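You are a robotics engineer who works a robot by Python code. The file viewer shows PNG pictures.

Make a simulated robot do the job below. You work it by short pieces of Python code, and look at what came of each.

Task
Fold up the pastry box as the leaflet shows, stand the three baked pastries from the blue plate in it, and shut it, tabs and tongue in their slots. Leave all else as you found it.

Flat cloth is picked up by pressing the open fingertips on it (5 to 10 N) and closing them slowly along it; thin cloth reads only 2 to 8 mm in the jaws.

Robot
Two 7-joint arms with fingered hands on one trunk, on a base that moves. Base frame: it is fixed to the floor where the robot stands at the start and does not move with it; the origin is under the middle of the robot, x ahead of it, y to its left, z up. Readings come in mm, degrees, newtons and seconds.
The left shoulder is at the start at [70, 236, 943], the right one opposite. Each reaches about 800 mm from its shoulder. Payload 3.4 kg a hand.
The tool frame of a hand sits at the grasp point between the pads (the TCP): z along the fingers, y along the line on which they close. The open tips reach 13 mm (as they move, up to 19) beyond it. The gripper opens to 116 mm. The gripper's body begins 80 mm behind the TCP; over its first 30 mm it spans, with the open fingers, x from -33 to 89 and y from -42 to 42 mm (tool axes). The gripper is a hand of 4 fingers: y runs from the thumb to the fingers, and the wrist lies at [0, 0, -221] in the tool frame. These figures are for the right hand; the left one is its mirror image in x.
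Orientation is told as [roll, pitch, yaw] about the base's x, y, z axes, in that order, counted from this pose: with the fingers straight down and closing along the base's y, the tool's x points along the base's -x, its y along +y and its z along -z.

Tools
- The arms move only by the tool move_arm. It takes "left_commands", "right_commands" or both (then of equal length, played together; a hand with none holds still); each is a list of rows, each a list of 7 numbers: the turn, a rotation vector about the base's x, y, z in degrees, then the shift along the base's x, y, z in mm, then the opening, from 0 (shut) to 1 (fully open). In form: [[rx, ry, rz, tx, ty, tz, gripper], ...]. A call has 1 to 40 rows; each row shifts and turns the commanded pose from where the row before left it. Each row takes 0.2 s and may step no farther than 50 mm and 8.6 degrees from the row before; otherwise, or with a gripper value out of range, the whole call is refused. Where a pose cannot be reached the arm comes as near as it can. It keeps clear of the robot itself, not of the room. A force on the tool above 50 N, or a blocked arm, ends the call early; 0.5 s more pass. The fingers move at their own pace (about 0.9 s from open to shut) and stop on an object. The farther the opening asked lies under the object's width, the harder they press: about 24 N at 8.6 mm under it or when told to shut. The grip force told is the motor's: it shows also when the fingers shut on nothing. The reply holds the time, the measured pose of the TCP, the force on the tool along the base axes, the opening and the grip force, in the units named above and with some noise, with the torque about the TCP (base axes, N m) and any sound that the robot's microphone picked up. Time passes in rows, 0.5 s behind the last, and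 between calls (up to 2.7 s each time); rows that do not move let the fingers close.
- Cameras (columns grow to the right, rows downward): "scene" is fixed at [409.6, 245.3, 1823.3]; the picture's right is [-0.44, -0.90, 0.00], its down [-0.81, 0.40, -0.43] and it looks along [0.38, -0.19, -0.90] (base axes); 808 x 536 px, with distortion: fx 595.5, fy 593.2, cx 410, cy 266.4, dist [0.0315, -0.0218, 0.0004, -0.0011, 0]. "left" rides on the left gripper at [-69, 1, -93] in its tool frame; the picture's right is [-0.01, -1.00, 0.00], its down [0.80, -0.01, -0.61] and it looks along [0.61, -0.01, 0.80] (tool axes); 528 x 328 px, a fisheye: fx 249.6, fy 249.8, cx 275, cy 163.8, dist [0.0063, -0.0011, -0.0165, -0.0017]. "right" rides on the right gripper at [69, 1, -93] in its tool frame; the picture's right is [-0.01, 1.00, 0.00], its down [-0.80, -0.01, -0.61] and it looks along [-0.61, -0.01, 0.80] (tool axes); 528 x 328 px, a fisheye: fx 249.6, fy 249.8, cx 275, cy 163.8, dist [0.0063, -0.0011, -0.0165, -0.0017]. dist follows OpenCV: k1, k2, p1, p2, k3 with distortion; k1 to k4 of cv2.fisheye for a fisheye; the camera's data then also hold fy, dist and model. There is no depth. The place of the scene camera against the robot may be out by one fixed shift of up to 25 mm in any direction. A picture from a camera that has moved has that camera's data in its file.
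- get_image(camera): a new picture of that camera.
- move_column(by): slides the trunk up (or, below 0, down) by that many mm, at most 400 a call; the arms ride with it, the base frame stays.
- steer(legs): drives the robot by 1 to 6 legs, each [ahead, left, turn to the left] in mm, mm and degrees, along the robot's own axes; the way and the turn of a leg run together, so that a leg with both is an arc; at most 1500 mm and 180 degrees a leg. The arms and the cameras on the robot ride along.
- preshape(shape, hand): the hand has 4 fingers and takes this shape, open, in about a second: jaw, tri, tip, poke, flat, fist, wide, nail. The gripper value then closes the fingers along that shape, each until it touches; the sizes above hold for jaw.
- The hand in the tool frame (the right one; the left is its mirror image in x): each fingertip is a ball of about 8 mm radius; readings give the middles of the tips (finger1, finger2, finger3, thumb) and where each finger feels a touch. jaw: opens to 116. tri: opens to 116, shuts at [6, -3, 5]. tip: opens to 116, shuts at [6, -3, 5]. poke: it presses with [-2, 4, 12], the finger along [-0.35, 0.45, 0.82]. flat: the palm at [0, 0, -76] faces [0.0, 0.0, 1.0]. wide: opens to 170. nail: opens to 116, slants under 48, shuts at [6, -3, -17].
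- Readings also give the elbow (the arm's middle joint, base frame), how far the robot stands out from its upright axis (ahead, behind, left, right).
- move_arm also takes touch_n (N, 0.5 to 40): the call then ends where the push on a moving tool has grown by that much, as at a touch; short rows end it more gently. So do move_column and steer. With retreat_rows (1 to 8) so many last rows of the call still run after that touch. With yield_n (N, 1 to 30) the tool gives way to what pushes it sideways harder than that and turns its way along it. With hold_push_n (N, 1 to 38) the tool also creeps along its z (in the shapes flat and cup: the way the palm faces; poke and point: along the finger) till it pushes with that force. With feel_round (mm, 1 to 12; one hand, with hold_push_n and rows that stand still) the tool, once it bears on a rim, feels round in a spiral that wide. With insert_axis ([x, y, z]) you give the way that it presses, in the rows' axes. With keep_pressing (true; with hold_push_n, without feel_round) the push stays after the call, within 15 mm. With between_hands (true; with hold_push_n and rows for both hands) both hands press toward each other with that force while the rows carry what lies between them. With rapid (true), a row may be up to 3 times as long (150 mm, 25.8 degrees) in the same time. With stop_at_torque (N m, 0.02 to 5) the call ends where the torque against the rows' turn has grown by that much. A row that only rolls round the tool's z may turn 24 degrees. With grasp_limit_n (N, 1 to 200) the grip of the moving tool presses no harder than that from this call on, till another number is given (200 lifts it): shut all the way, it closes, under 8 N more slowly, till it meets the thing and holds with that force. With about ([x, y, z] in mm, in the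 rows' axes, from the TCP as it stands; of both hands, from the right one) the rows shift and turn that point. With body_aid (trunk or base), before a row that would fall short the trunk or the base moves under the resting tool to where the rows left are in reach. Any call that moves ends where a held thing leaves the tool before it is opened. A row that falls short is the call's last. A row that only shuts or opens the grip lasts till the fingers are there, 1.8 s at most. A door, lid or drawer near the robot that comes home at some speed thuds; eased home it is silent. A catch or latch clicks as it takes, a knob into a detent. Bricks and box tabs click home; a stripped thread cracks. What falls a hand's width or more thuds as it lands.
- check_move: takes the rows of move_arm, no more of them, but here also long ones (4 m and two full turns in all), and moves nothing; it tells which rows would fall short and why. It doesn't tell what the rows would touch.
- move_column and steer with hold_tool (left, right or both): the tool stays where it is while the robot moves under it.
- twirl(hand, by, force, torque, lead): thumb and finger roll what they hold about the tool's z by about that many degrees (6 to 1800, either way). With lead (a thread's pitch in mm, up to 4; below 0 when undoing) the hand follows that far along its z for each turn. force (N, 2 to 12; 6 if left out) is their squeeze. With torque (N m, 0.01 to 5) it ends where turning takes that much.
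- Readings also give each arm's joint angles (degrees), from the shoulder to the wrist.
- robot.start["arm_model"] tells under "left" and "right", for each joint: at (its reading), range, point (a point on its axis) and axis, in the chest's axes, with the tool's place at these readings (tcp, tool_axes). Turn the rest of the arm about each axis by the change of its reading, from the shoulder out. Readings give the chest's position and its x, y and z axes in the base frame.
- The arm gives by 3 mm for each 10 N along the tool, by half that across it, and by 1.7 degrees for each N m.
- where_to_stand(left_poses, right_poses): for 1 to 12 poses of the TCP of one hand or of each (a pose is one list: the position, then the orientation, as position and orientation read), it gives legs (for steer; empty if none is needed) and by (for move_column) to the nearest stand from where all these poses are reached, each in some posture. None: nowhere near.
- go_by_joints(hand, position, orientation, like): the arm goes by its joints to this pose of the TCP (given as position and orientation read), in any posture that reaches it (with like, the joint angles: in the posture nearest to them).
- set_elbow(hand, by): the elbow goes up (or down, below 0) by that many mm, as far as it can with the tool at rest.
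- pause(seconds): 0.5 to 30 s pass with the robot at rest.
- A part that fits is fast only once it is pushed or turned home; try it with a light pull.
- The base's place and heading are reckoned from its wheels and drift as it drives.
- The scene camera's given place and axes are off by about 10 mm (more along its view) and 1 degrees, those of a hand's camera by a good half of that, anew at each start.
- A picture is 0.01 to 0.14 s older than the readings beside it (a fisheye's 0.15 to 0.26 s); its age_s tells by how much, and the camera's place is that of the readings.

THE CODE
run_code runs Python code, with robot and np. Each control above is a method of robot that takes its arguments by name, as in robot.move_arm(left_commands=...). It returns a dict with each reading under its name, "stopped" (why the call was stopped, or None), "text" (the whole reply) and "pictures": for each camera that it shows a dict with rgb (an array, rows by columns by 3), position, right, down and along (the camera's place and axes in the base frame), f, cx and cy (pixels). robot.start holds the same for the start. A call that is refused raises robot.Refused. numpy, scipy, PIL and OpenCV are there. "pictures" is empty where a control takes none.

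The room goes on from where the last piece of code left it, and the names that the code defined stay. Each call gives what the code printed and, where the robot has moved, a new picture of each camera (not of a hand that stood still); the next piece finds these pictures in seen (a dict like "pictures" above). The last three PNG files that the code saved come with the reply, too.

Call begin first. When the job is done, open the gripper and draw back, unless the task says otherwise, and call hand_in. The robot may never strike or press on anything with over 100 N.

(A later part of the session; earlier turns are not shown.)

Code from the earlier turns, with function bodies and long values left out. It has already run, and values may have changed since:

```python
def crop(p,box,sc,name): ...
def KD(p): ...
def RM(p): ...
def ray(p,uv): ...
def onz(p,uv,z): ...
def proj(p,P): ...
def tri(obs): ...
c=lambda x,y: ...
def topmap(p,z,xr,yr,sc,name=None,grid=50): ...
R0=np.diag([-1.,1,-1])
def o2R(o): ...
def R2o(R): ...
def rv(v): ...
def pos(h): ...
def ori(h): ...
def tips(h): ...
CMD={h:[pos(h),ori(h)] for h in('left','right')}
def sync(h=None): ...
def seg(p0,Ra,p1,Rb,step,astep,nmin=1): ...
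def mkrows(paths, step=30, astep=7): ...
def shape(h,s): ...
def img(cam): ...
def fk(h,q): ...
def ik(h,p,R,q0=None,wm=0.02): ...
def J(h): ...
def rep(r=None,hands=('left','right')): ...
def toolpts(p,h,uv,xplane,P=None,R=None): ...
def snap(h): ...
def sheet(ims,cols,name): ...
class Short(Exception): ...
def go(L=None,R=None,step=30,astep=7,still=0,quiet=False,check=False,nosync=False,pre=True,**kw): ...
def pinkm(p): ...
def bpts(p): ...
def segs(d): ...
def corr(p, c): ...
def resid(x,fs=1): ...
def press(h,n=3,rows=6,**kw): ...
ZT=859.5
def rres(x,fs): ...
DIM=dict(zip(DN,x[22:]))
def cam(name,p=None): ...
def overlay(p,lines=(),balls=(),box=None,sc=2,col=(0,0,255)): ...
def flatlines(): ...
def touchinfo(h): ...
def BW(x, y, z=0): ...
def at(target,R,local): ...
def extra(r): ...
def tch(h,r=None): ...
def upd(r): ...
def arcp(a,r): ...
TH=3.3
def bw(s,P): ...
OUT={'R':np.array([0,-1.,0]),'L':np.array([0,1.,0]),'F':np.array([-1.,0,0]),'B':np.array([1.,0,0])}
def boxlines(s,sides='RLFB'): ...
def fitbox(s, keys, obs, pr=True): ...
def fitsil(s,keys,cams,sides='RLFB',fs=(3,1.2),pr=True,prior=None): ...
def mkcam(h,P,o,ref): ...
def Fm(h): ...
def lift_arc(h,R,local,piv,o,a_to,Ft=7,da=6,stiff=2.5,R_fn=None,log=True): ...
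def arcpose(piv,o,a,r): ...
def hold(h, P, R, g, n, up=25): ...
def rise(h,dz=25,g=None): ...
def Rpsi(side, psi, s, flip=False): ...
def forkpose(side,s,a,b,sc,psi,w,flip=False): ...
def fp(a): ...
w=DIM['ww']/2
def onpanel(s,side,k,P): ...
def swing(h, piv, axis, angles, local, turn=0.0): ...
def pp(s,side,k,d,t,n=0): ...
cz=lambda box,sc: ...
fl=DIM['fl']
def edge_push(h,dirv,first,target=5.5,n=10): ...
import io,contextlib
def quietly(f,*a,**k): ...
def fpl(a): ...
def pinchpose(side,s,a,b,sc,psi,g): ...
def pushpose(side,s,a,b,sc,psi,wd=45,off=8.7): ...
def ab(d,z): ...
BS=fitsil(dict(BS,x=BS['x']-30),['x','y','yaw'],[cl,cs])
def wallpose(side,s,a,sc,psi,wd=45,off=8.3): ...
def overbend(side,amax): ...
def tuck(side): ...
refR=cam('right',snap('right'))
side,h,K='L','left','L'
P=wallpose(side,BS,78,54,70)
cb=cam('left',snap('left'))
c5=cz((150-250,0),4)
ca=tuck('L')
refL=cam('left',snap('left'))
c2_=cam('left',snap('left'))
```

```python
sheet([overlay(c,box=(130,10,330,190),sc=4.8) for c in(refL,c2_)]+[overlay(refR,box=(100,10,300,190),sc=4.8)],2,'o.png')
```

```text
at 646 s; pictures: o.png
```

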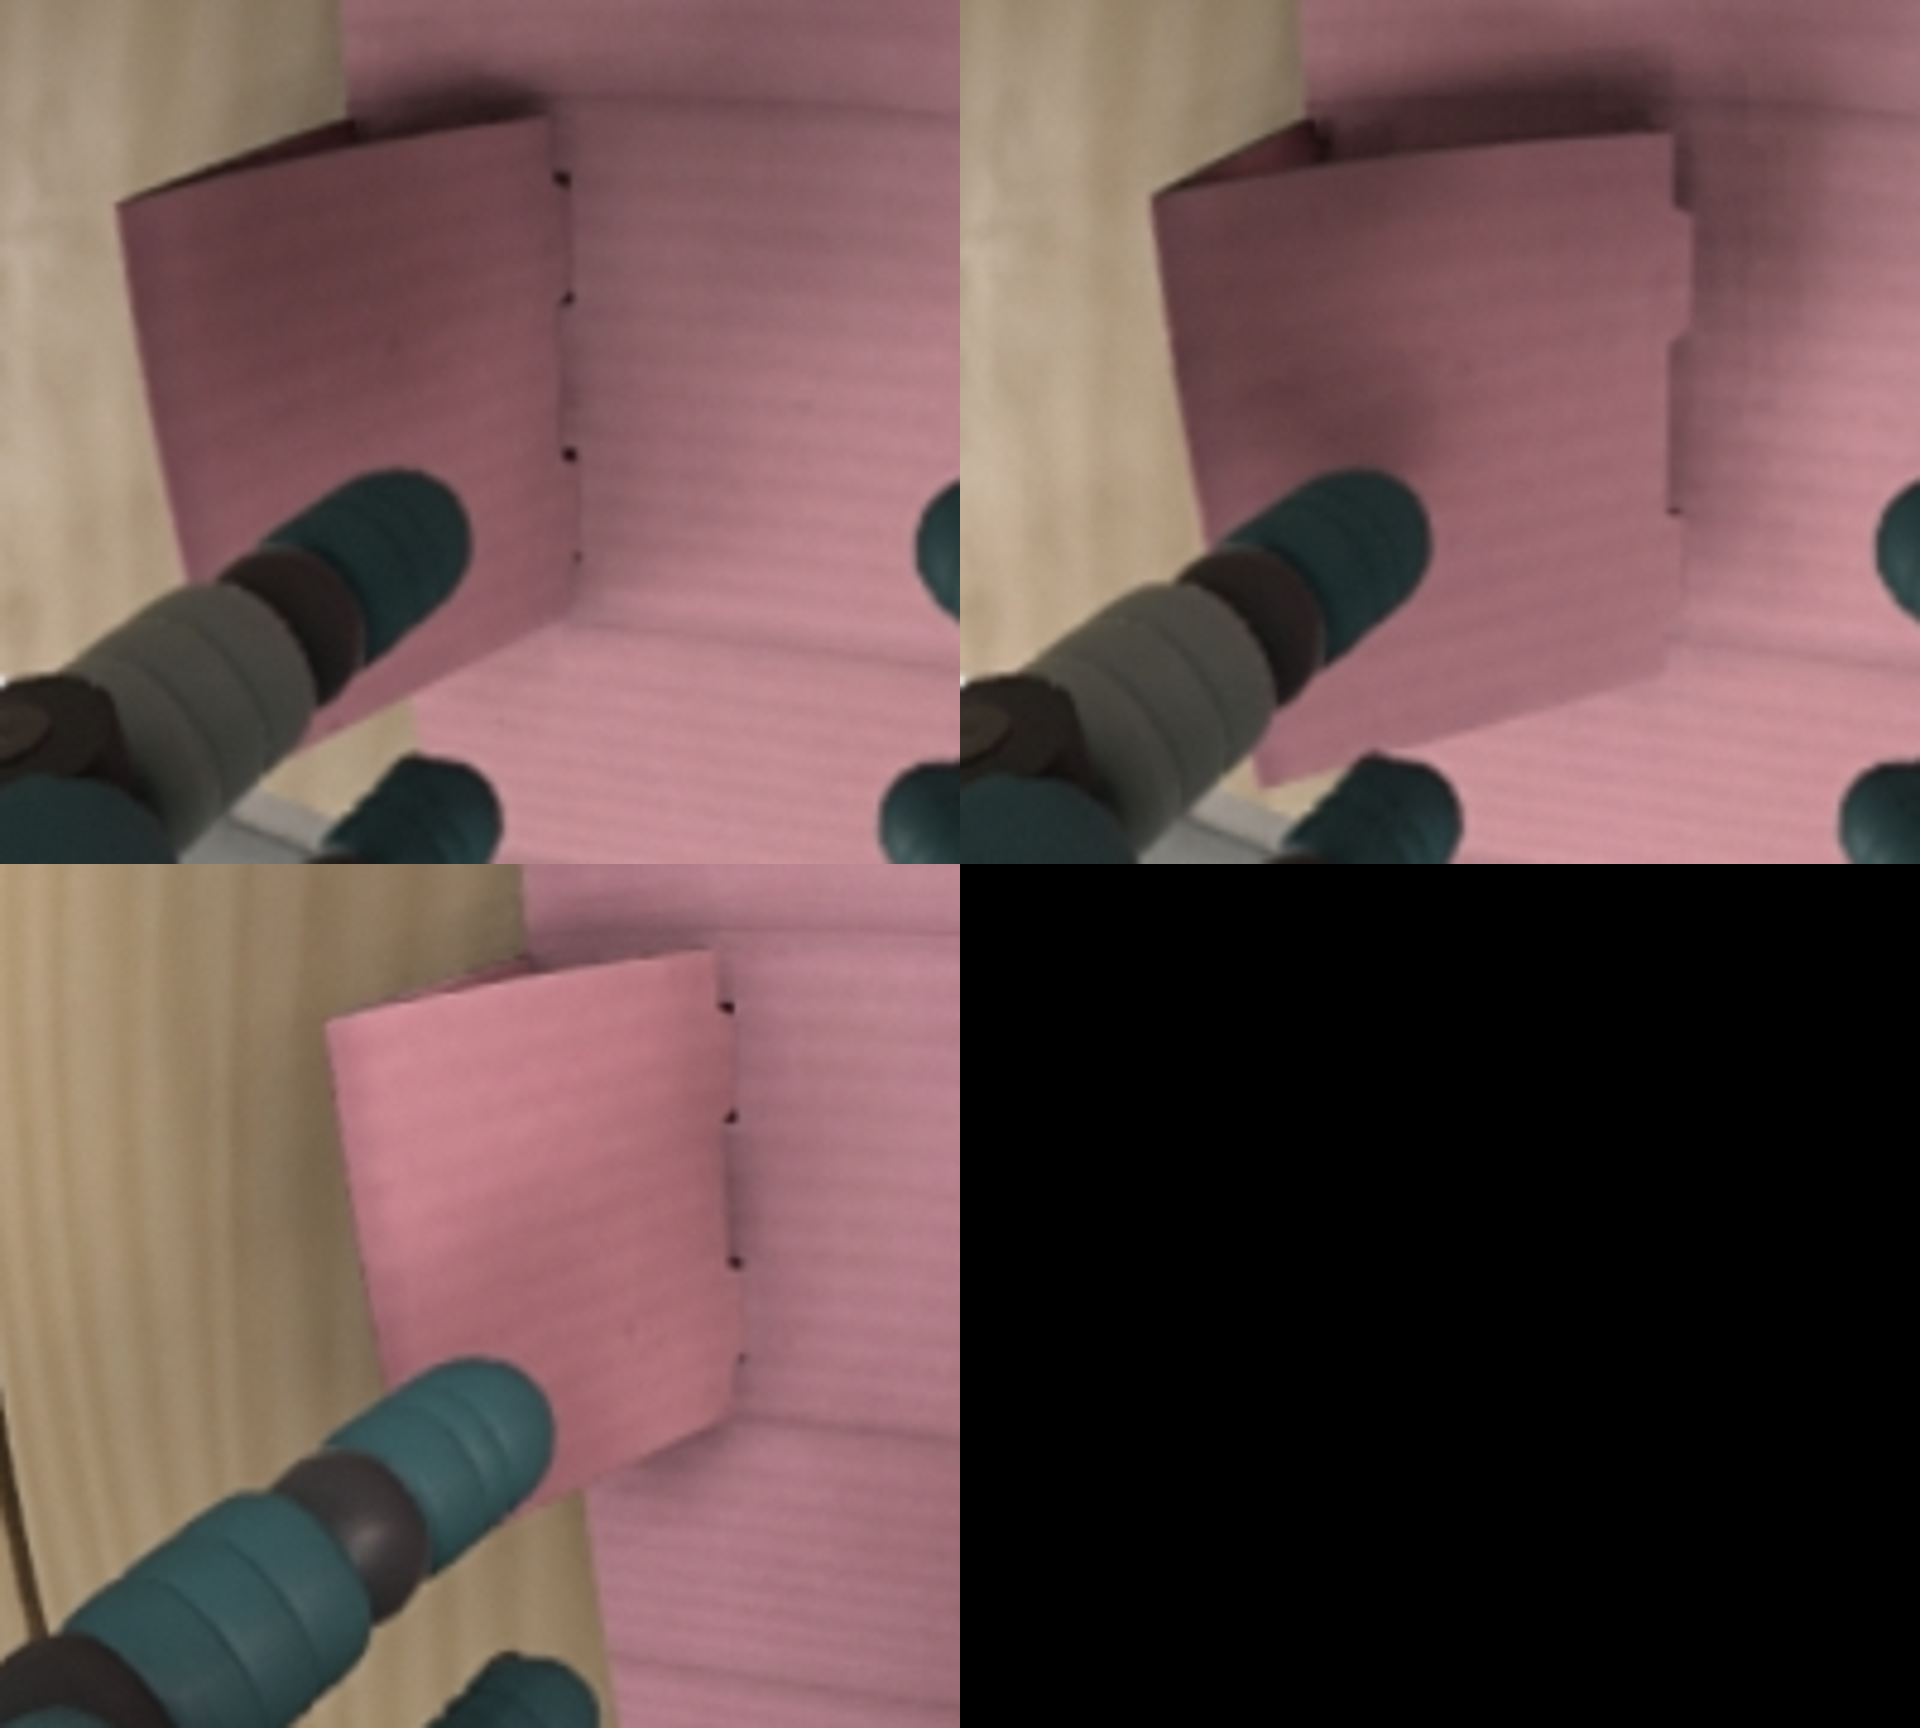

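```python
cA=cz((130,10),4.8); cB=cz((130-200,10),4.8); cC=cz((100,10-180),4.8)
sl1=lambda sg,sy:(lambda s:bw(s,[sg*(DIM['sx']+DIM['sl']/2),sy*(DIM['sy']-DIM['sw']/2),0]))
qa=fitbox(dict(BS),['L1','L2','x','y'],[(refL,cA(116,205),lambda s:pp(s,'L',2,0,w,-TH)),(refL,cA(545,118),lambda s:pp(s,'L',2,fl,w,-TH)),(refL,cA(572,608),lambda s:pp(s,'L',2,fl,-w,-TH)),(refL,cA(570,175),sl1(1,1)),(refL,cA(583,561),sl1(-1,1)),(refL,cA(347,112),lambda s:bw(s,[49.5,132.7,0]))])
qb=fitbox(dict(qa,L1=97,L2=120),['L1','L2'],[(c2_,cB(1151,198),lambda s:pp(s,'L',2,0,w,-TH)),(c2_,cB(1672,132),lambda s:pp(s,'L',2,fl,w,-TH)),(c2_,cB(1667,672),lambda s:pp(s,'L',2,fl,-w,-TH)),(c2_,cB(1262,788),lambda s:pp(s,'L',2,0,-w,-TH))])
qc=fitbox(dict(BS),['R1','R2','x','y'],[(refR,cC(327,1023),lambda s:pp(s,'R',2,0,-w,-TH)),(refR,cC(714,950),lambda s:pp(s,'R',2,fl,-w,-TH)),(refR,cC(733,1408),lambda s:pp(s,'R',2,fl,w,-TH)),(refR,cC(734,1003),sl1(-1,-1)),(refR,cC(746,1362),sl1(1,-1)),(refR,cC(526,950),lambda s:bw(s,[-49.5,-132.7,0]))])
for q_,sd in((qa,'L'),(qb,'L'),(qc,'R')): print(sd,'tab outer corner',pp(q_,sd,2,fl+DIM['tab'],0,-TH)-bw(q_,[0,0,0]))
```

```text
{'L1': 87.2, 'L2': 150.3, 'x': 734.2, 'y': -64.8} res [ 0.2  0.4  0.3 -0.4 -0.6  0.5 -0.3 -0.2  0.1 -1.   0.3  0.4]
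{'L1': 98.3, 'L2': 120.0} res [ 0.2  0.4 -0.2  0.2 -0.4  0.5  0.4 -0.5]
{'R1': 88.1, 'R2': 150.4, 'x': 734.5, 'y': -66.4} res [ 0.2 -0.1 -0.4 -0.2  0.1  0.7 -0.4 -0.   0.1 -0.1  0.4 -0.2]
L tab outer corner [-1.29 92.56  0.46]
L tab outer corner [-0.85 60.85 17.71]
R tab outer corner [  1.29 -92.68  -0.23]
at 646 s; pictures: none, as the robot has not moved
```

```python
BS.update(L1=98.3,L2=120,x=734.2,y=-65.3)
def seat(side):
    h={'R':'right','L':'left'}[side]; K=side; o=OUT[side]
    for i in range(3):
        r=go(**{K:(CMD[h][0]+o*0.9+[0,0,-0.7],None,None)},step=1,still=3,nosync=True)
        if np.linalg.norm(Fm(h))>4: break
    for i in range(4):
        if Fm(h)[2]>3.5: break
        r=go(**{K:(CMD[h][0]-o*0.3+[0,0,-1.0],None,None)},step=1,still=3,nosync=True)
    a=cam(h,snap(h))
    go(**{K:[(CMD[h][0]-o*4+[0,0,-0.5],None,None),(CMD[h][0]-o*10+[0,0,2],None,None)]},step=0.7,nosync=True,still=2)
    return a,cam(h,snap(h))
P=pushpose('L',BS,98.3,120,50,100,off=20); go(L=P,step=10,quiet=True)
go(L=pushpose('L',BS,100,124,50,101),step=4,quiet=True)
for d,z in((62,5),(54,4),(48,3.5),(44,3),(41.5,2),(39.5,1),(38,0)):
    a_,b_=ab(d,z); r=go(L=pushpose('L',BS,a_,b_,49,102),step=2,still=3,quiet=True); print(d,Fm('left'))
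    if np.linalg.norm(Fm('left'))>12 or 'click' in r['text']: break
ca,cb=seat('L')
sheet([overlay(c,box=(70,30,290,210),sc=4.4) for c in(ca,cb)],2,'o.png')
```

```text
! off left [-1.5 -2.7 -1.1] 0.4
62 [-0.33 -0.3   0.34]
54 [ 0.07 -0.97  0.3 ]
48 [ 0.12 -1.55  2.3 ]
44 [ 0.73 -2.02  3.11]
  >> ['heard: click, click']
41.5 [ 0.08 -0.85  0.49]
L [735.5, 4.8, 890.7] [11.4, -0.1, 0.8] F [0.37, -1.13, 1.71] T [0.09, 0.02, 0.0] w 43.7 gf 0.1
L [735.4, 5.2, 890.3] [11.5, -0.1, 0.8] F [0.61, -1.96, 2.46] T [0.09, -0.02, -0.02] w 43.7 gf 0.1
L [735.7, 4.5, 889.1] [11.5, -0.1, 0.8] F [-0.51, -2.73, 2.8] T [0.08, -0.07, -0.03] w 43.5 gf 0.1
L [735.5, 4.0, 888.9] [11.6, -0.2, 0.7] F [1.28, -4.64, 4.94] T [0.13, 0.03, -0.08] w 43.5 gf 0.0
L [734.1, -4.4, 891.6] [11.6, -0.2, 0.7] F [0.08, 0.22, 0.04] T [0.03, 0.0, -0.03] w 44.1 gf 0.0
at 667 s; pictures: scene, left, o.png
```

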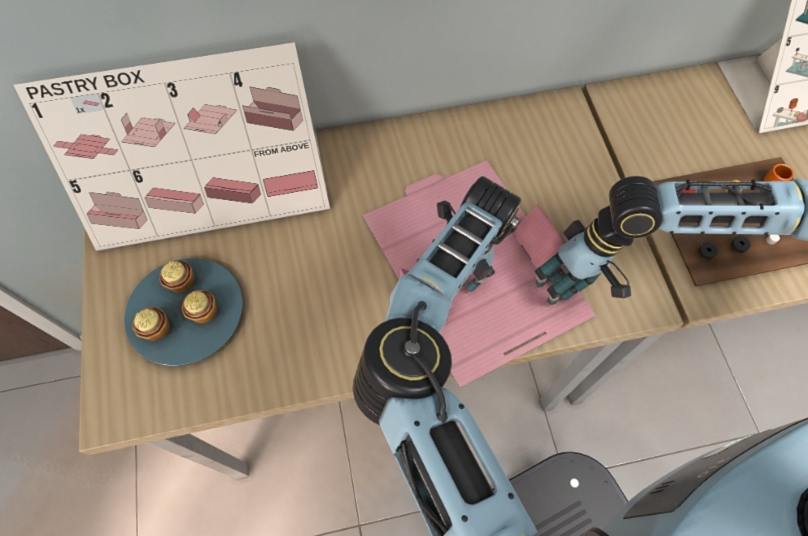

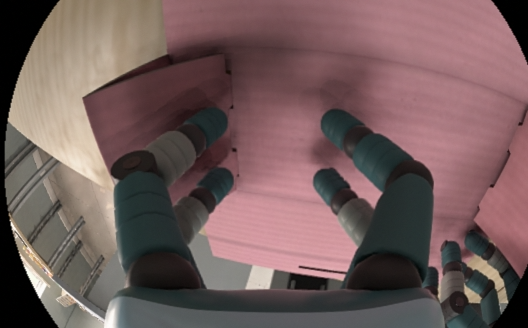

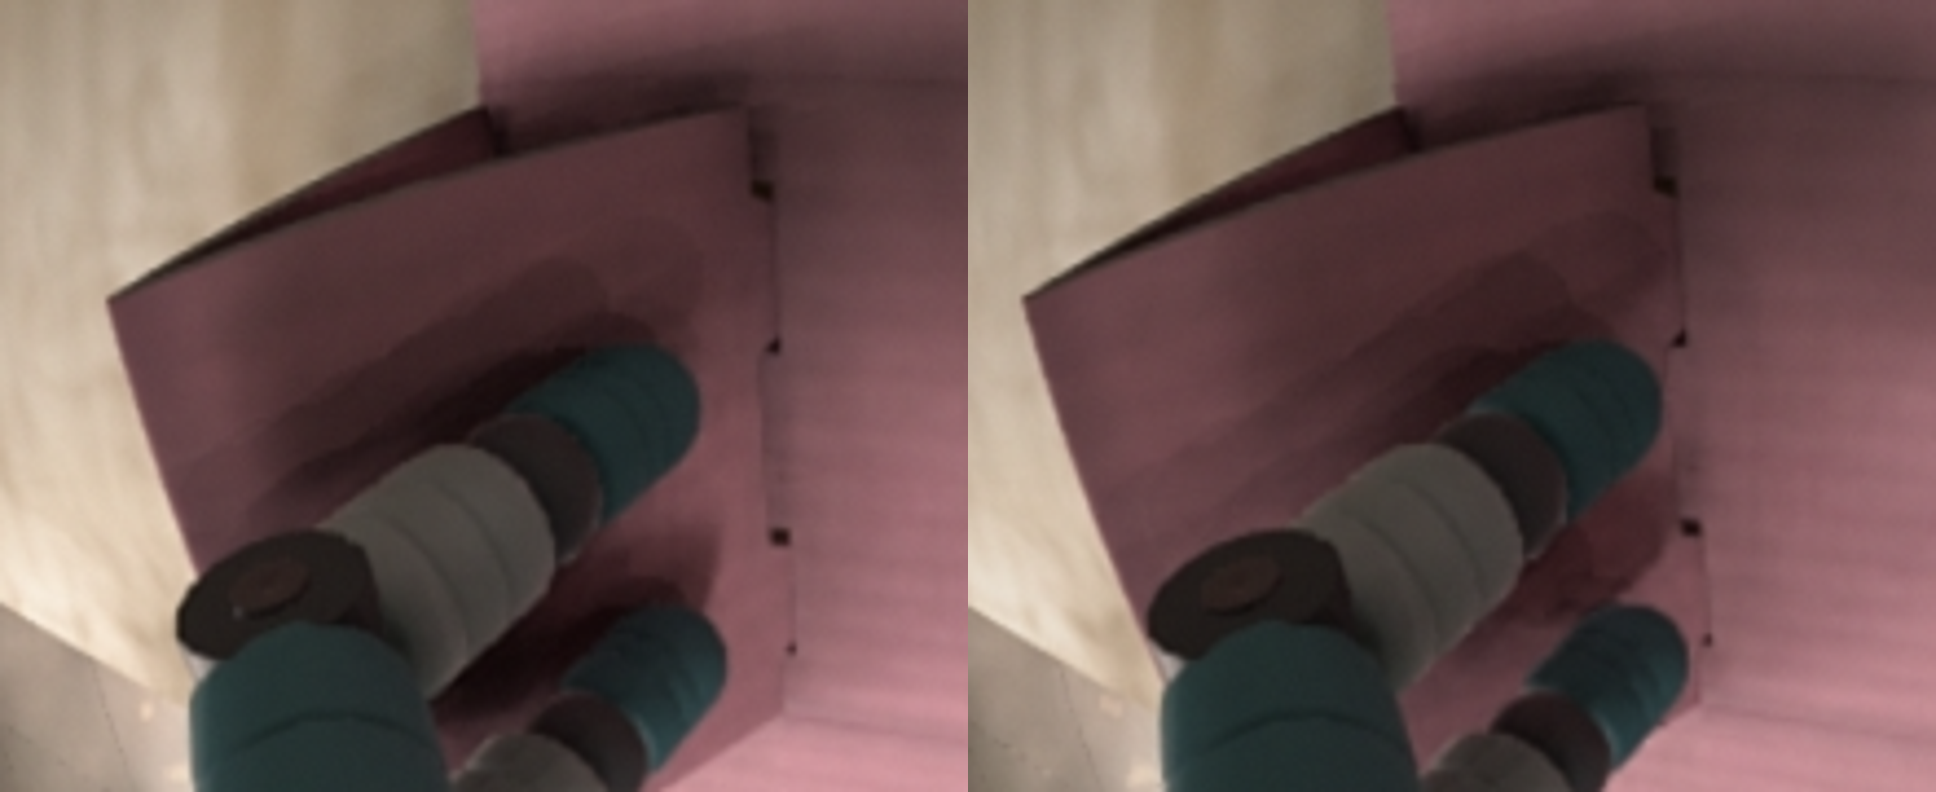

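```python
BS.update(L1=90,L2=150.5,R1=88.1,R2=150.4)
go(L=(pos('left')+[0,-10,60],None,None),step=10,quiet=True)
refL2=cam('left',snap('left'))
go(L=(pos('left')+[0,20,60],None,None),quiet=True); go(L=(bw(BS,[-100,110,150]),o2R([-22,0,0.5]),0.12),quiet=True)
hold('left',bw(BS,[-82,100,0]),o2R([-22,0,0.5]),0.12,16)
go(R=(pos('right')+[-10,-10,50],None,None),step=12,quiet=True); go(R=(bw(BS,[-100,-110,140]),None,None),quiet=True)
P=pushpose('R',BS,88,150.4,49,102,off=18); go(R=(P[0]+[0,10,90],P[1],P[2]),still=2,quiet=True); go(R=P,step=10,still=2)
c0=cam('right',snap('right'))
for off in (12,10,9,8.3,7.6,7):
    r=go(R=pushpose('R',BS,88,150.4,49,102,off=off),step=1.5,still=3); 
    if np.linalg.norm(Fm('right'))>0.9: break
ca,cb=seat('R')
sheet([overlay(c,box=(50,30,290,210),sc=2.7) for c in(c0,ca,cb)],3,'o.png')
```

```text
L [650.6, 17.9, 881.1] [-22.2, -0.1, 0.5] F [-1.08, 3.81, 13.69] T [0.18, -0.01, 0.03] w 13.2 gf 0.0
  ! off right [-0.5  1.  -7.9] 0.2
R [734.3, -127.4, 895.1] [-11.8, 0.0, 0.8] F [-0.07, -0.47, -0.21] T [0.0, 0.02, 0.03] w 43.8 gf 0.0
R [733.8, -133.4, 891.8] [-11.8, 0.0, 0.8] F [-0.05, 0.04, -0.12] T [0.0, -0.02, -0.02] w 43.8 gf 0.0
R [735.6, -133.7, 890.7] [-11.8, 0.0, 0.8] F [0.07, -0.05, 0.19] T [0.01, -0.01, -0.01] w 43.8 gf 0.1
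R [734.7, -134.9, 890.4] [-11.8, 0.0, 0.8] F [-0.22, -0.23, -0.26] T [-0.02, 0.0, 0.0] w 43.8 gf 0.1
R [735.3, -136.0, 890.1] [-11.8, 0.0, 0.8] F [0.03, 0.36, 0.44] T [-0.03, -0.01, -0.01] w 44.8 gf 0.1
R [736.2, -135.5, 890.5] [-11.8, 0.0, 0.8] F [-0.55, 1.36, 0.76] T [0.0, 0.0, 0.0] w 43.5 gf 0.0
R [736.0, -135.3, 890.1] [-12.0, -0.1, 0.8] F [0.87, 2.21, 1.7] T [-0.03, -0.04, 0.0] w 44.8 gf 0.0
  ! off right [1.1 2.  2. ] 0.2
R [736.3, -135.6, 890.2] [-12.1, -0.2, 0.8] F [1.02, 4.53, 3.22] T [-0.18, -0.01, 0.01] w 43.9 gf 0.0
R [735.7, -135.0, 888.9] [-12.2, -0.1, 0.7] F [-0.5, 5.02, 5.03] T [-0.12, 0.03, -0.08] w 44.4 gf 0.0
R [735.2, -127.1, 887.8] [-12.0, -0.1, 0.7] F [-0.25, 0.28, 0.03] T [0.01, 0.0, 0.01] w 45.1 gf 0.1
at 699 s; pictures: scene, right, left, o.png
```

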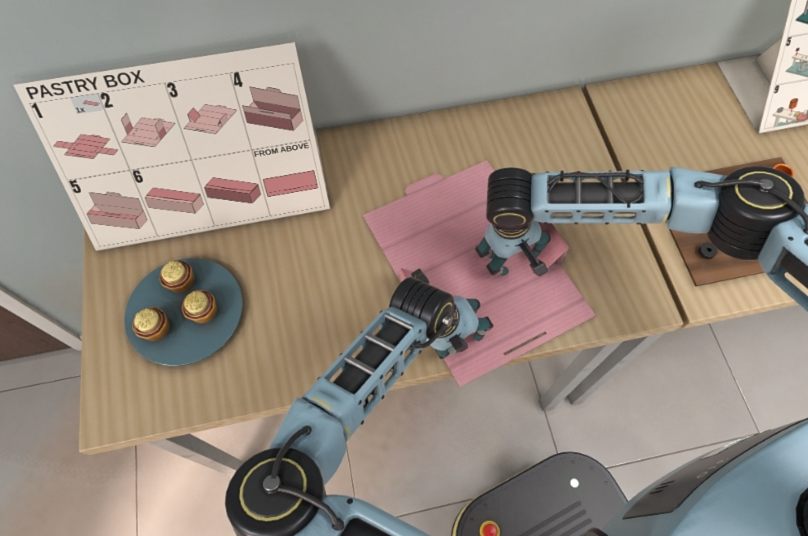

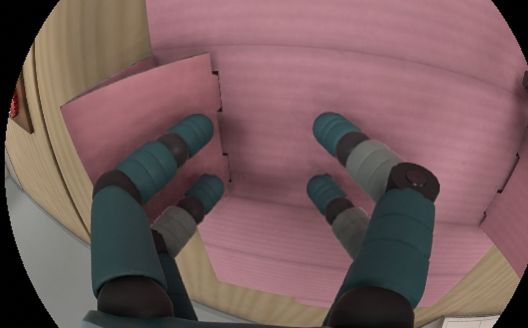

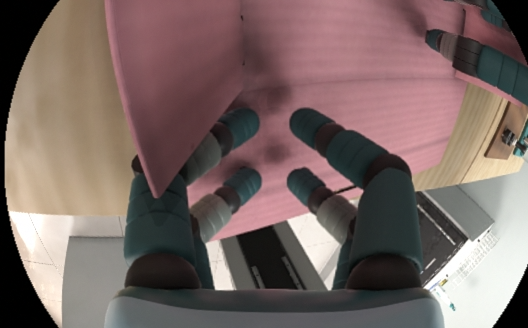

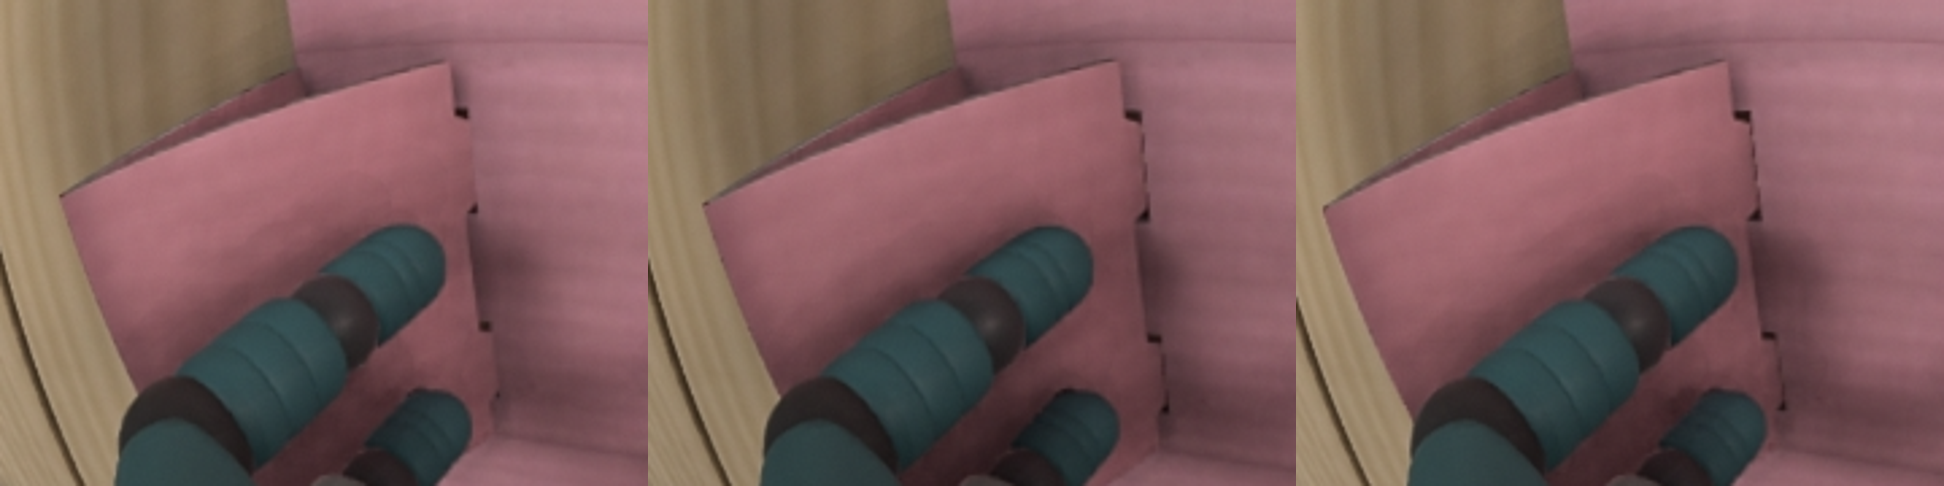

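```python
go(R=(pos('right')+[0,15,40],None,None),step=10,quiet=True); go(R=(bw(BS,[8,0,55]),o2R([0,0,0.8]),0.3),still=2,quiet=True)
W_=[cam('right',snap('right'))]
for k in range(2):
    for j in range(2+k): r=robot.pause(seconds=30); print(extra(r),end=' ')
    W_.append(cam('right',snap('right')))
ims=[]
for c in W_: ims+= [overlay(c,box=(60,50,160,190),sc=3.2),overlay(c,box=(370,50,470,190),sc=3.2)]
sheet(ims,6,'o.png')
```

```text
[] [] [] [] []
at 853 s; pictures: scene, right, o.png
```

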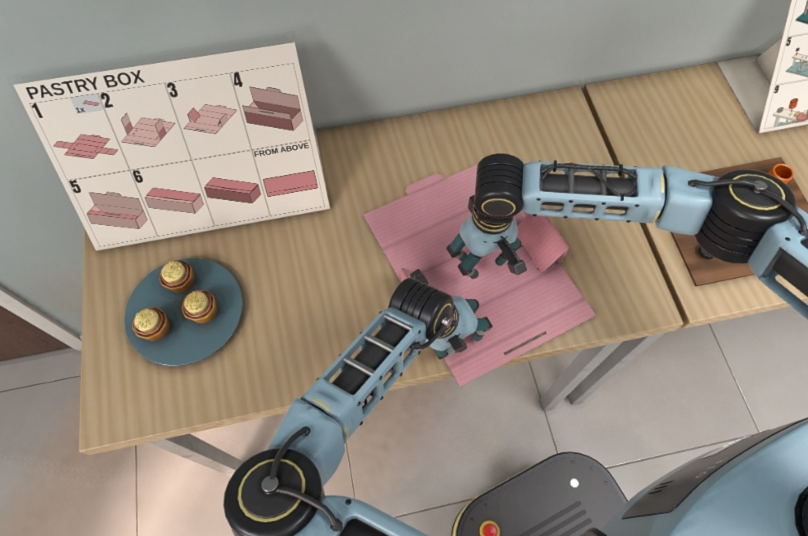

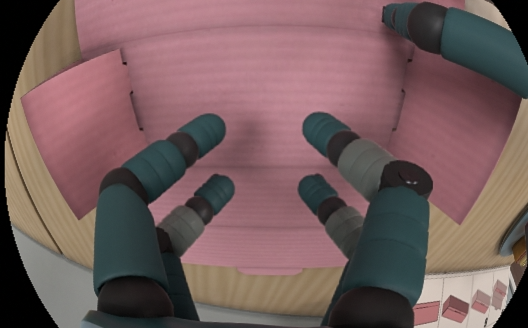

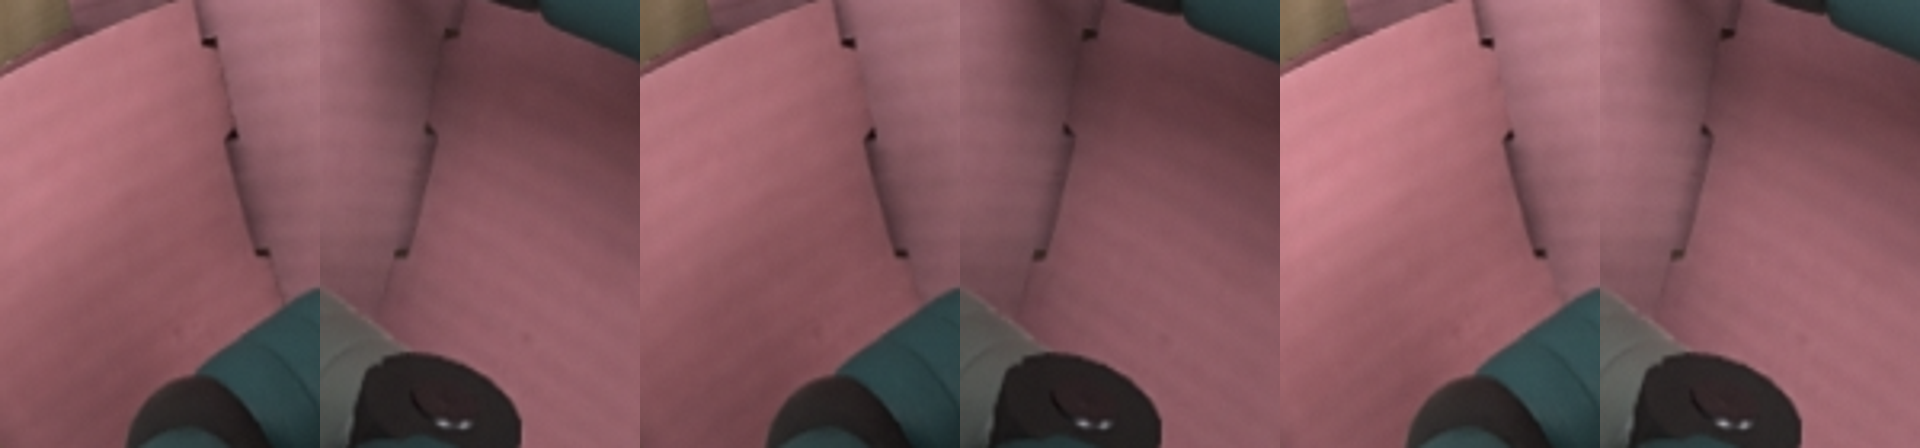

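```python
go(L=(pos('left')+[-15,10,50],None,None),step=12,quiet=True); go(L=([580,130,1010],o2R([0,0,0]),None),quiet=True)
go(R=(bw(BS,[0,0,140]),None,1),quiet=True)
go(L=([560,110,1000],o2R([0,0,90]),None),R=(None,o2R([0,0,-90]),1),astep=8,quiet=True)
go(R=(None,o2R([0,0,-179.2]),1),astep=8,quiet=True)
go(R=(bw(BS,[-6,0,40]),None,1),quiet=True); go(R=(bw(BS,[-6,0,15]),None,1),step=6,quiet=True)
press('right',5,12); print(tch('right'))
go(R=(pos('right')+[-12,0,0],None,None),step=2,still=2,hold_push_n=5)
cs=cam('scene',img('scene')); q=fitsil(dict(BS,x=BS['x']-8),['x','y','yaw'],[cs],sides='FB',fs=(6,3,1.2))
```

```text
! off left [ 0.4  0.  -4.4] 0.1
R [729.0, -65.1, 874.8] [0.0, -0.1, -179.1] F [0.0, -0.02, 3.71] T [0.0, -0.01, -0.04] w 115.7 gf 0.0
[[-0.0, 0.0, 7.0], [0.0, 1.0, 8.0], [1.0, -0.0, 9.0], [0.0, 0.0, 6.0]]
R [716.7, -65.7, 875.4] [0.0, 0.0, -179.1] F [1.52, 0.21, 5.81] T [0.02, -0.08, 0.03] w 115.3 gf 0.1
{'x': 732.1, 'y': -65.8, 'yaw': 0.5} med 0.17
at 872 s; pictures: scene, right, left
```

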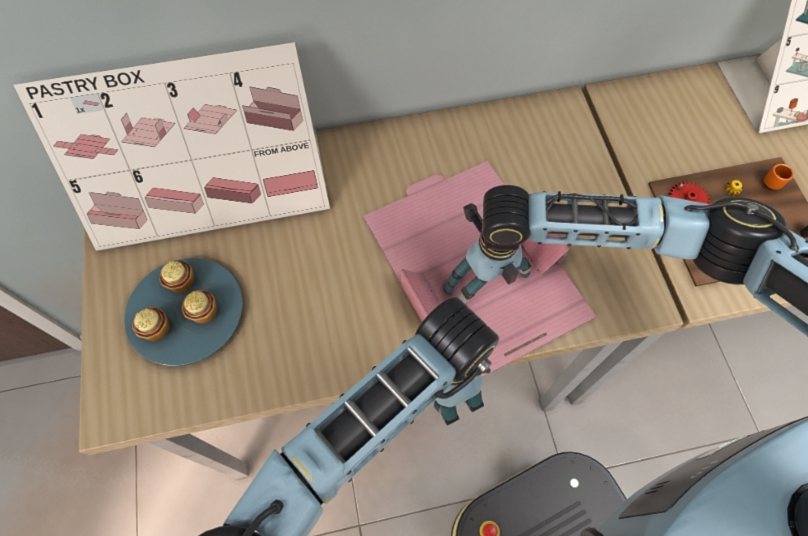

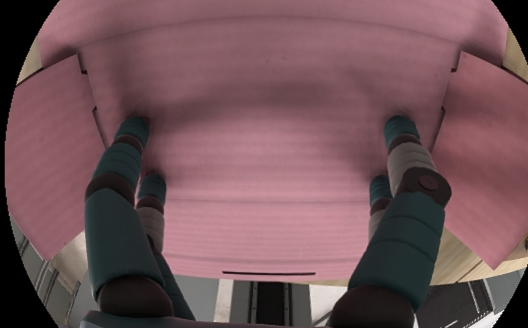

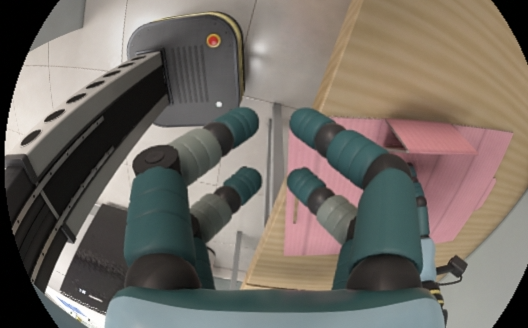

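```python
rise('right',10); 
nl=snap('left'); cl=cam('left',nl); BS=fitsil(dict(BS,x=733,L1=90,L2=150.5,R1=90,R2=150.5),['x','y','yaw'],[cl,cam('scene',img('scene'))],sides='FB')
hold('right',bw(BS,[-2,-3,0]),o2R([0,0,-179.4]),1,22,up=5)
shape('left','nail'); go(L=(None,None,0.3),still=3,quiet=True)
def Rxz(side,psi,s,yaw=90):
    return rv([0,0,s['yaw']])@rv([0,(90-psi)*(-1 if side=='F' else 1),0])@rv([0,0,yaw])@R0
ballL=np.array([0,25.2,-17.1])
def fpose(a,b,d,t,psi,off=8.3):
    R=Rxz('F',psi,BS); return (at(pp(dict(BS,F1=a,F2=b),'F',2,d,t,-(TH+off)),R,ballL),R,0.3)
P=fpose(0,0,35+20,137,50,off=12); P1=fpose(0,0,35-8,137,50,off=12)
go(L=[(P[0]+[0,0,60],P[1],P[2]),P,P1],check=True)
go(L=(P[0]+[0,0,60],P[1],P[2]),quiet=True); go(L=P,step=10,still=2); print(tips('left'),J('left'))
cl=cam('left',snap('left'))
edge=[(np.array([587+0.265*y0,y0,ZT]),np.array([587+0.265*(y0+40),y0+40,ZT])) for y0 in(-40,0,40,80)]
overlay(cl,boxlines(BS)+edge,sc=2).save('o.png')
```

```text
! off right [-1.  -0.4 -4.2] 0.2
{'x': 732.4, 'y': -65.4, 'yaw': 0.4} med 0.36
R [729.9, -67.3, 873.5] [0.0, 0.1, -179.7] F [0.14, -0.54, 18.33] T [-0.07, 0.0, -0.03] w 115.6 gf 0.0
left nail [[-18.7, 64.1, 4.7], [19.4, 63.5, 4.6], [18.7, -64.2, 4.6], [-19.6, -66.0, 5.1]] 114.8
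left hand would fall short: row 4 (row 4: joint 4 at its end (1 is at the shoulder); short by 7.0 mm and 3.0 degrees; another posture of the arm reaches the last pose; with body_aid the robot looks for a place from which the rows are in reach)
left fingertips at the last pose, as now bent (base frame): [[583.0, 90.0, 848.0], [583.0, 52.0, 848.0], [621.0, 52.0, 880.0], [621.0, 90.0, 880.0]]
  >> ['left hand out of reach, approached as far as the arm can: row 4 (row 4: joint 4 at its end (1 is at the shoulder); short by 7.0 mm and 3.0 degrees)']
L [574.2, 86.5, 946.7] [-23.9, 0.2, 90.3] F [0.6, 0.4, -0.4] T [0.01, 0.01, 0.01] w 34.5 gf 0.0
Traceback (most recent call last):
  File "code60", line 13, in <module>
    go(L=(P[0]+[0,0,60],P[1],P[2]),quiet=True); go(L=P,step=10,still=2); print(tips('left'),J('left'))
    ~~^^^^^^^^^^^^^^^^^^^^^^^^^^^^^^^^^^^^^^^^
  File "code11", line 30, in go
    if short: rep(r,list(rows)); raise Short()
                                 ^^^^^^^^^^^^^
Short
at 883 s; pictures: scene, right, left
```

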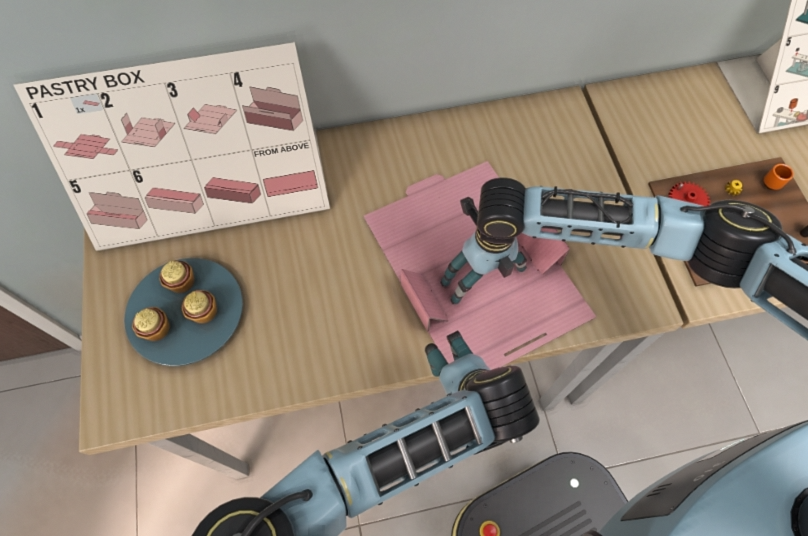

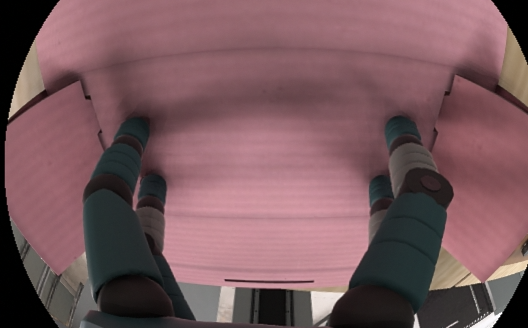

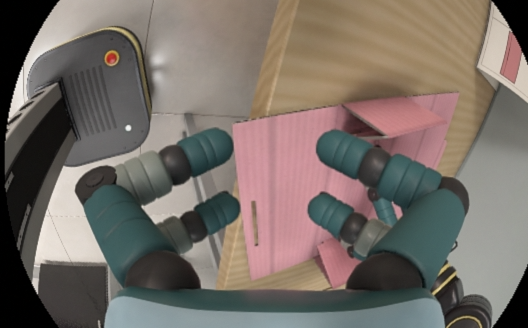

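```python
def okpath(**k):
    b=io.StringIO()
    with contextlib.redirect_stdout(b): r=go(check=True,**k)
    good='every row is in reach' in r['text']
    if not good: print(r['text'])
    return good
def sgo(**k):
    kk={a:b for a,b in k.items() if a in('L','R')}
    if not okpath(**kk): raise Short()
    return go(**k)
Pm=fpose(0,0,35+20,137,60,off=-22)
print(okpath(L=[Pm,P,P1]))
sgo(L=Pm,step=15,quiet=True); sgo(L=P,step=10,still=2); print(tips('left'),J('left'))
cl=cam('left',snap('left'))
edge=[(np.array([587+0.265*y0,y0,ZT]),np.array([587+0.265*(y0+40),y0+40,ZT])) for y0 in(-40,0,40,80)]
overlay(cl,boxlines(BS)+edge,sc=2).save('o.png')
```

```text
True
L [586.1, 71.8, 850.8] [-40.0, 0.0, 90.5] F [-0.04, 1.33, -0.82] T [0.02, 0.01, 0.02] w 34.5 gf 0.1
[[556.35  89.84 847.64]
 [556.16  52.94 848.25]
 [593.98  52.07 879.72]
 [594.03  91.27 880.05]] [95.0, 26.3, -144.6, 134.0, -163.9, 76.9, 135.8]
at 887 s; pictures: scene, left, o.png
```

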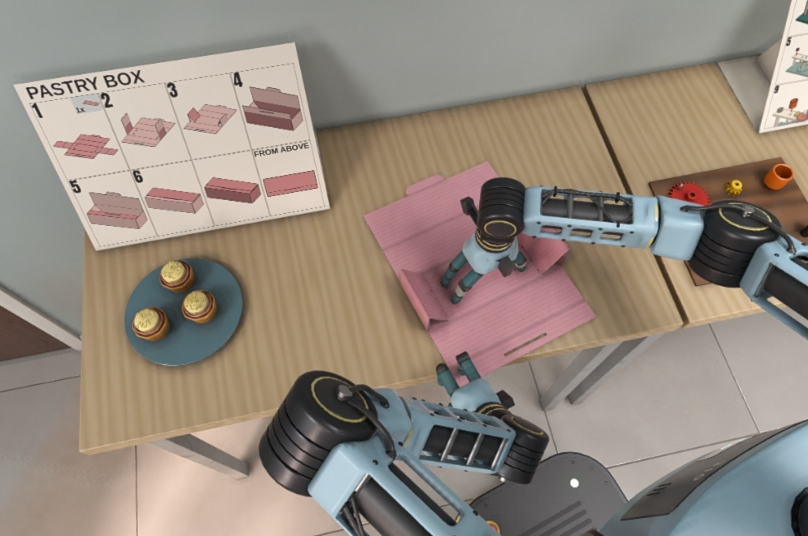

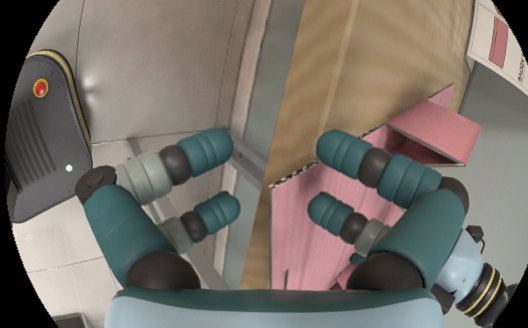

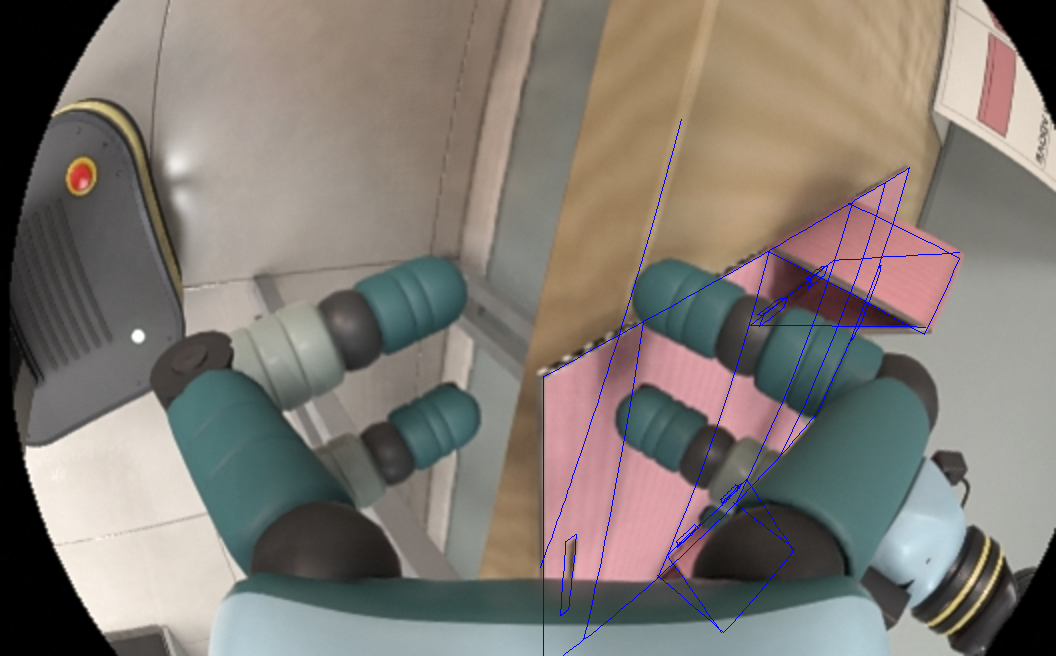

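```python
def fr(a): return fpose(a,min(a,15)*0.35,25-7*min(a/25,1),137-6*min(a/30,1),50+24*a/90)
P1=fpose(0,0,25,137,50,off=11)
print(okpath(L=[P1]+[fr(a) for a in range(0,91,10)]))
sgo(L=P1,step=4,still=2,touch_n=4); print(tips('left')[:2])
ims=[]
for a1,a2 in((0,15),(20,50),(55,80)):
    r=sgo(L=[fr(a) for a in np.arange(a1,a2+1,5)],step=6,still=3); print(tch('left'),J('left'))
    ims.append(overlay(cam('left',snap('left')),boxlines(dict(BS,F1=a2,F2=5),'FL'),sc=1.25))
    if np.linalg.norm(Fm('left'))>10 or not r.get('left_touch'): break
sheet(ims,3,'o.png')
```

```text
True
L [613.3, 70.2, 850.8] [-39.9, -0.1, 90.5] F [0.23, -0.49, 0.22] T [0.0, 0.01, 0.03] w 34.5 gf 0.1
[[583.54  88.25 847.72]
 [583.35  51.34 848.27]]
L [619.9, 69.9, 878.8] [-35.9, -0.2, 90.3] F [-1.6, 0.69, -1.78] T [0.05, -0.07, -0.04] w 35.2 gf 0.0
[None, [1.0, -4.0, -5.0], None, None] [97.4, 35.2, -135.1, 132.1, -152.9, 70.1, 119.9]
L [646.4, 64.4, 921.0] [-26.9, -0.3, 90.2] F [-0.97, 0.69, -2.58] T [0.03, -0.06, -0.02] w 35.0 gf 0.0
[None, [0.0, -6.0, -0.0], None, None] [103.6, 39.3, -125.5, 127.7, -128.2, 64.7, 100.8]
L [687.9, 63.9, 941.8] [-18.7, -0.3, 90.1] F [-1.78, 0.15, -1.04] T [0.03, -0.02, -0.02] w 34.4 gf 0.1
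[None, [1.0, -8.0, 1.0], None, None] [105.3, 37.8, -120.4, 114.6, -107.6, 62.3, 82.0]
at 900 s; pictures: scene, left, o.png
```

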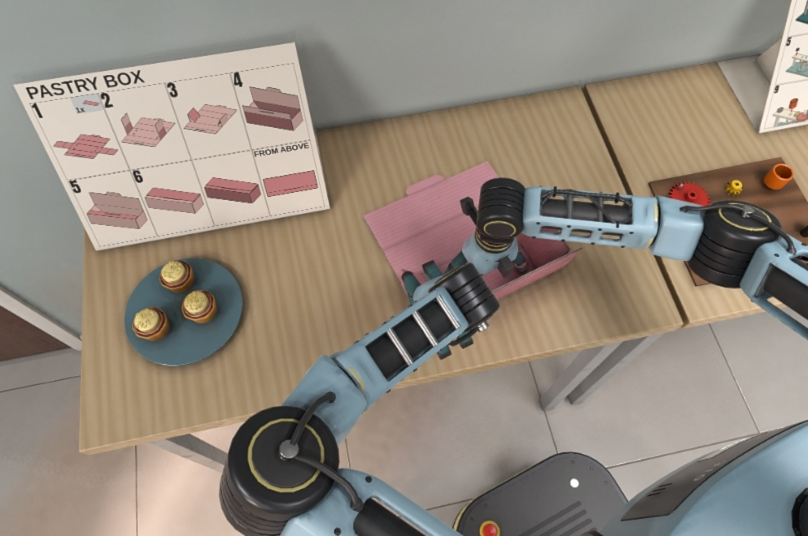

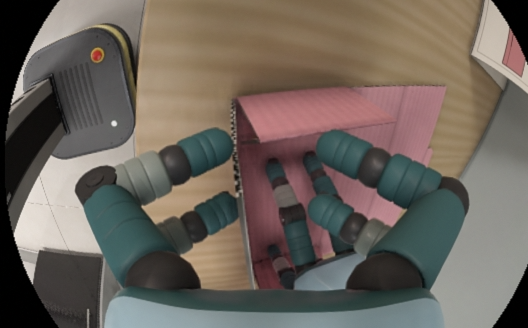

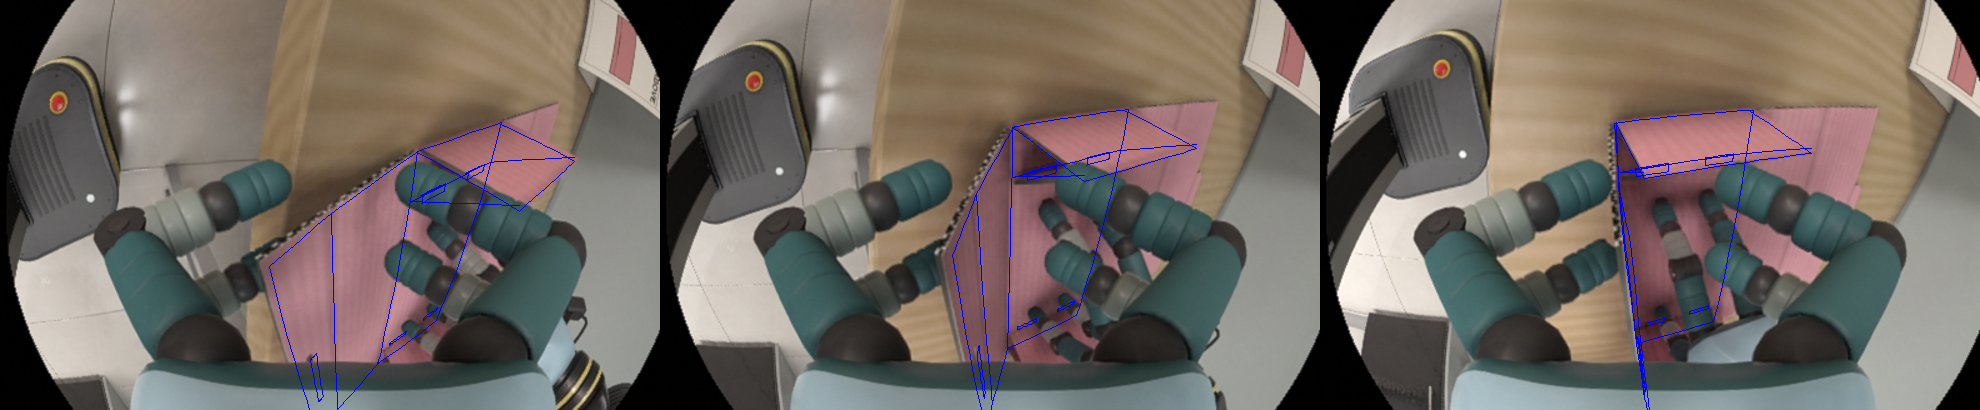

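```python
for a in (84,87,89,91,93):
    r=sgo(L=fr(a),step=3,still=3); print(a,tch('left'))
    if np.linalg.norm(Fm('left'))>5: break
ca=cam('left',snap('left')); robot.pause(seconds=2)
for a in (75,62,48):
    try: sgo(L=fr(a),step=6,quiet=True)
    except Short: pass
cb=cam('left',snap('left'))
sheet([overlay(ca,boxlines(dict(BS,F1=90,F2=5),'FL'),box=(170,50,430,290),sc=3.6),overlay(cb,boxlines(dict(BS,F1=62,F2=0),'FL'),box=(170,50,430,290),sc=3.6)],2,'o.png')
```

```text
L [692.4, 64.4, 943.4] [-17.6, -0.2, 90.1] F [-1.88, -0.46, -0.45] T [0.03, -0.05, -0.01] w 34.8 gf 0.0
84 [None, [-0.0, -7.0, 0.0], None, None]
L [699.6, 67.6, 943.2] [-16.8, -0.2, 90.3] F [-1.6, -0.44, -0.56] T [-0.01, -0.03, -0.01] w 34.2 gf 0.0
87 [None, [-0.0, -7.0, 2.0], None, None]
L [701.1, 64.0, 942.8] [-15.9, 0.0, 90.3] F [-1.41, 0.47, 0.2] T [0.0, -0.03, -0.05] w 34.5 gf 0.0
89 [None, [-1.0, -7.0, 2.0], None, None]
L [702.7, 65.5, 944.6] [-15.6, -0.3, 90.3] F [-1.51, -0.82, -0.05] T [-0.01, -0.03, -0.04] w 34.8 gf 0.1
91 [None, [-1.0, -6.0, 2.0], None, None]
L [705.5, 66.1, 942.1] [-15.2, -0.3, 90.1] F [-4.86, 0.16, 1.66] T [-0.03, -0.02, -0.1] w 34.8 gf 0.1
93 [None, [-1.0, -5.0, 1.0], None, None]
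  ! off left [3.2 0.5 0. ] 0.3
at 912 s; pictures: scene, left, o.png
```

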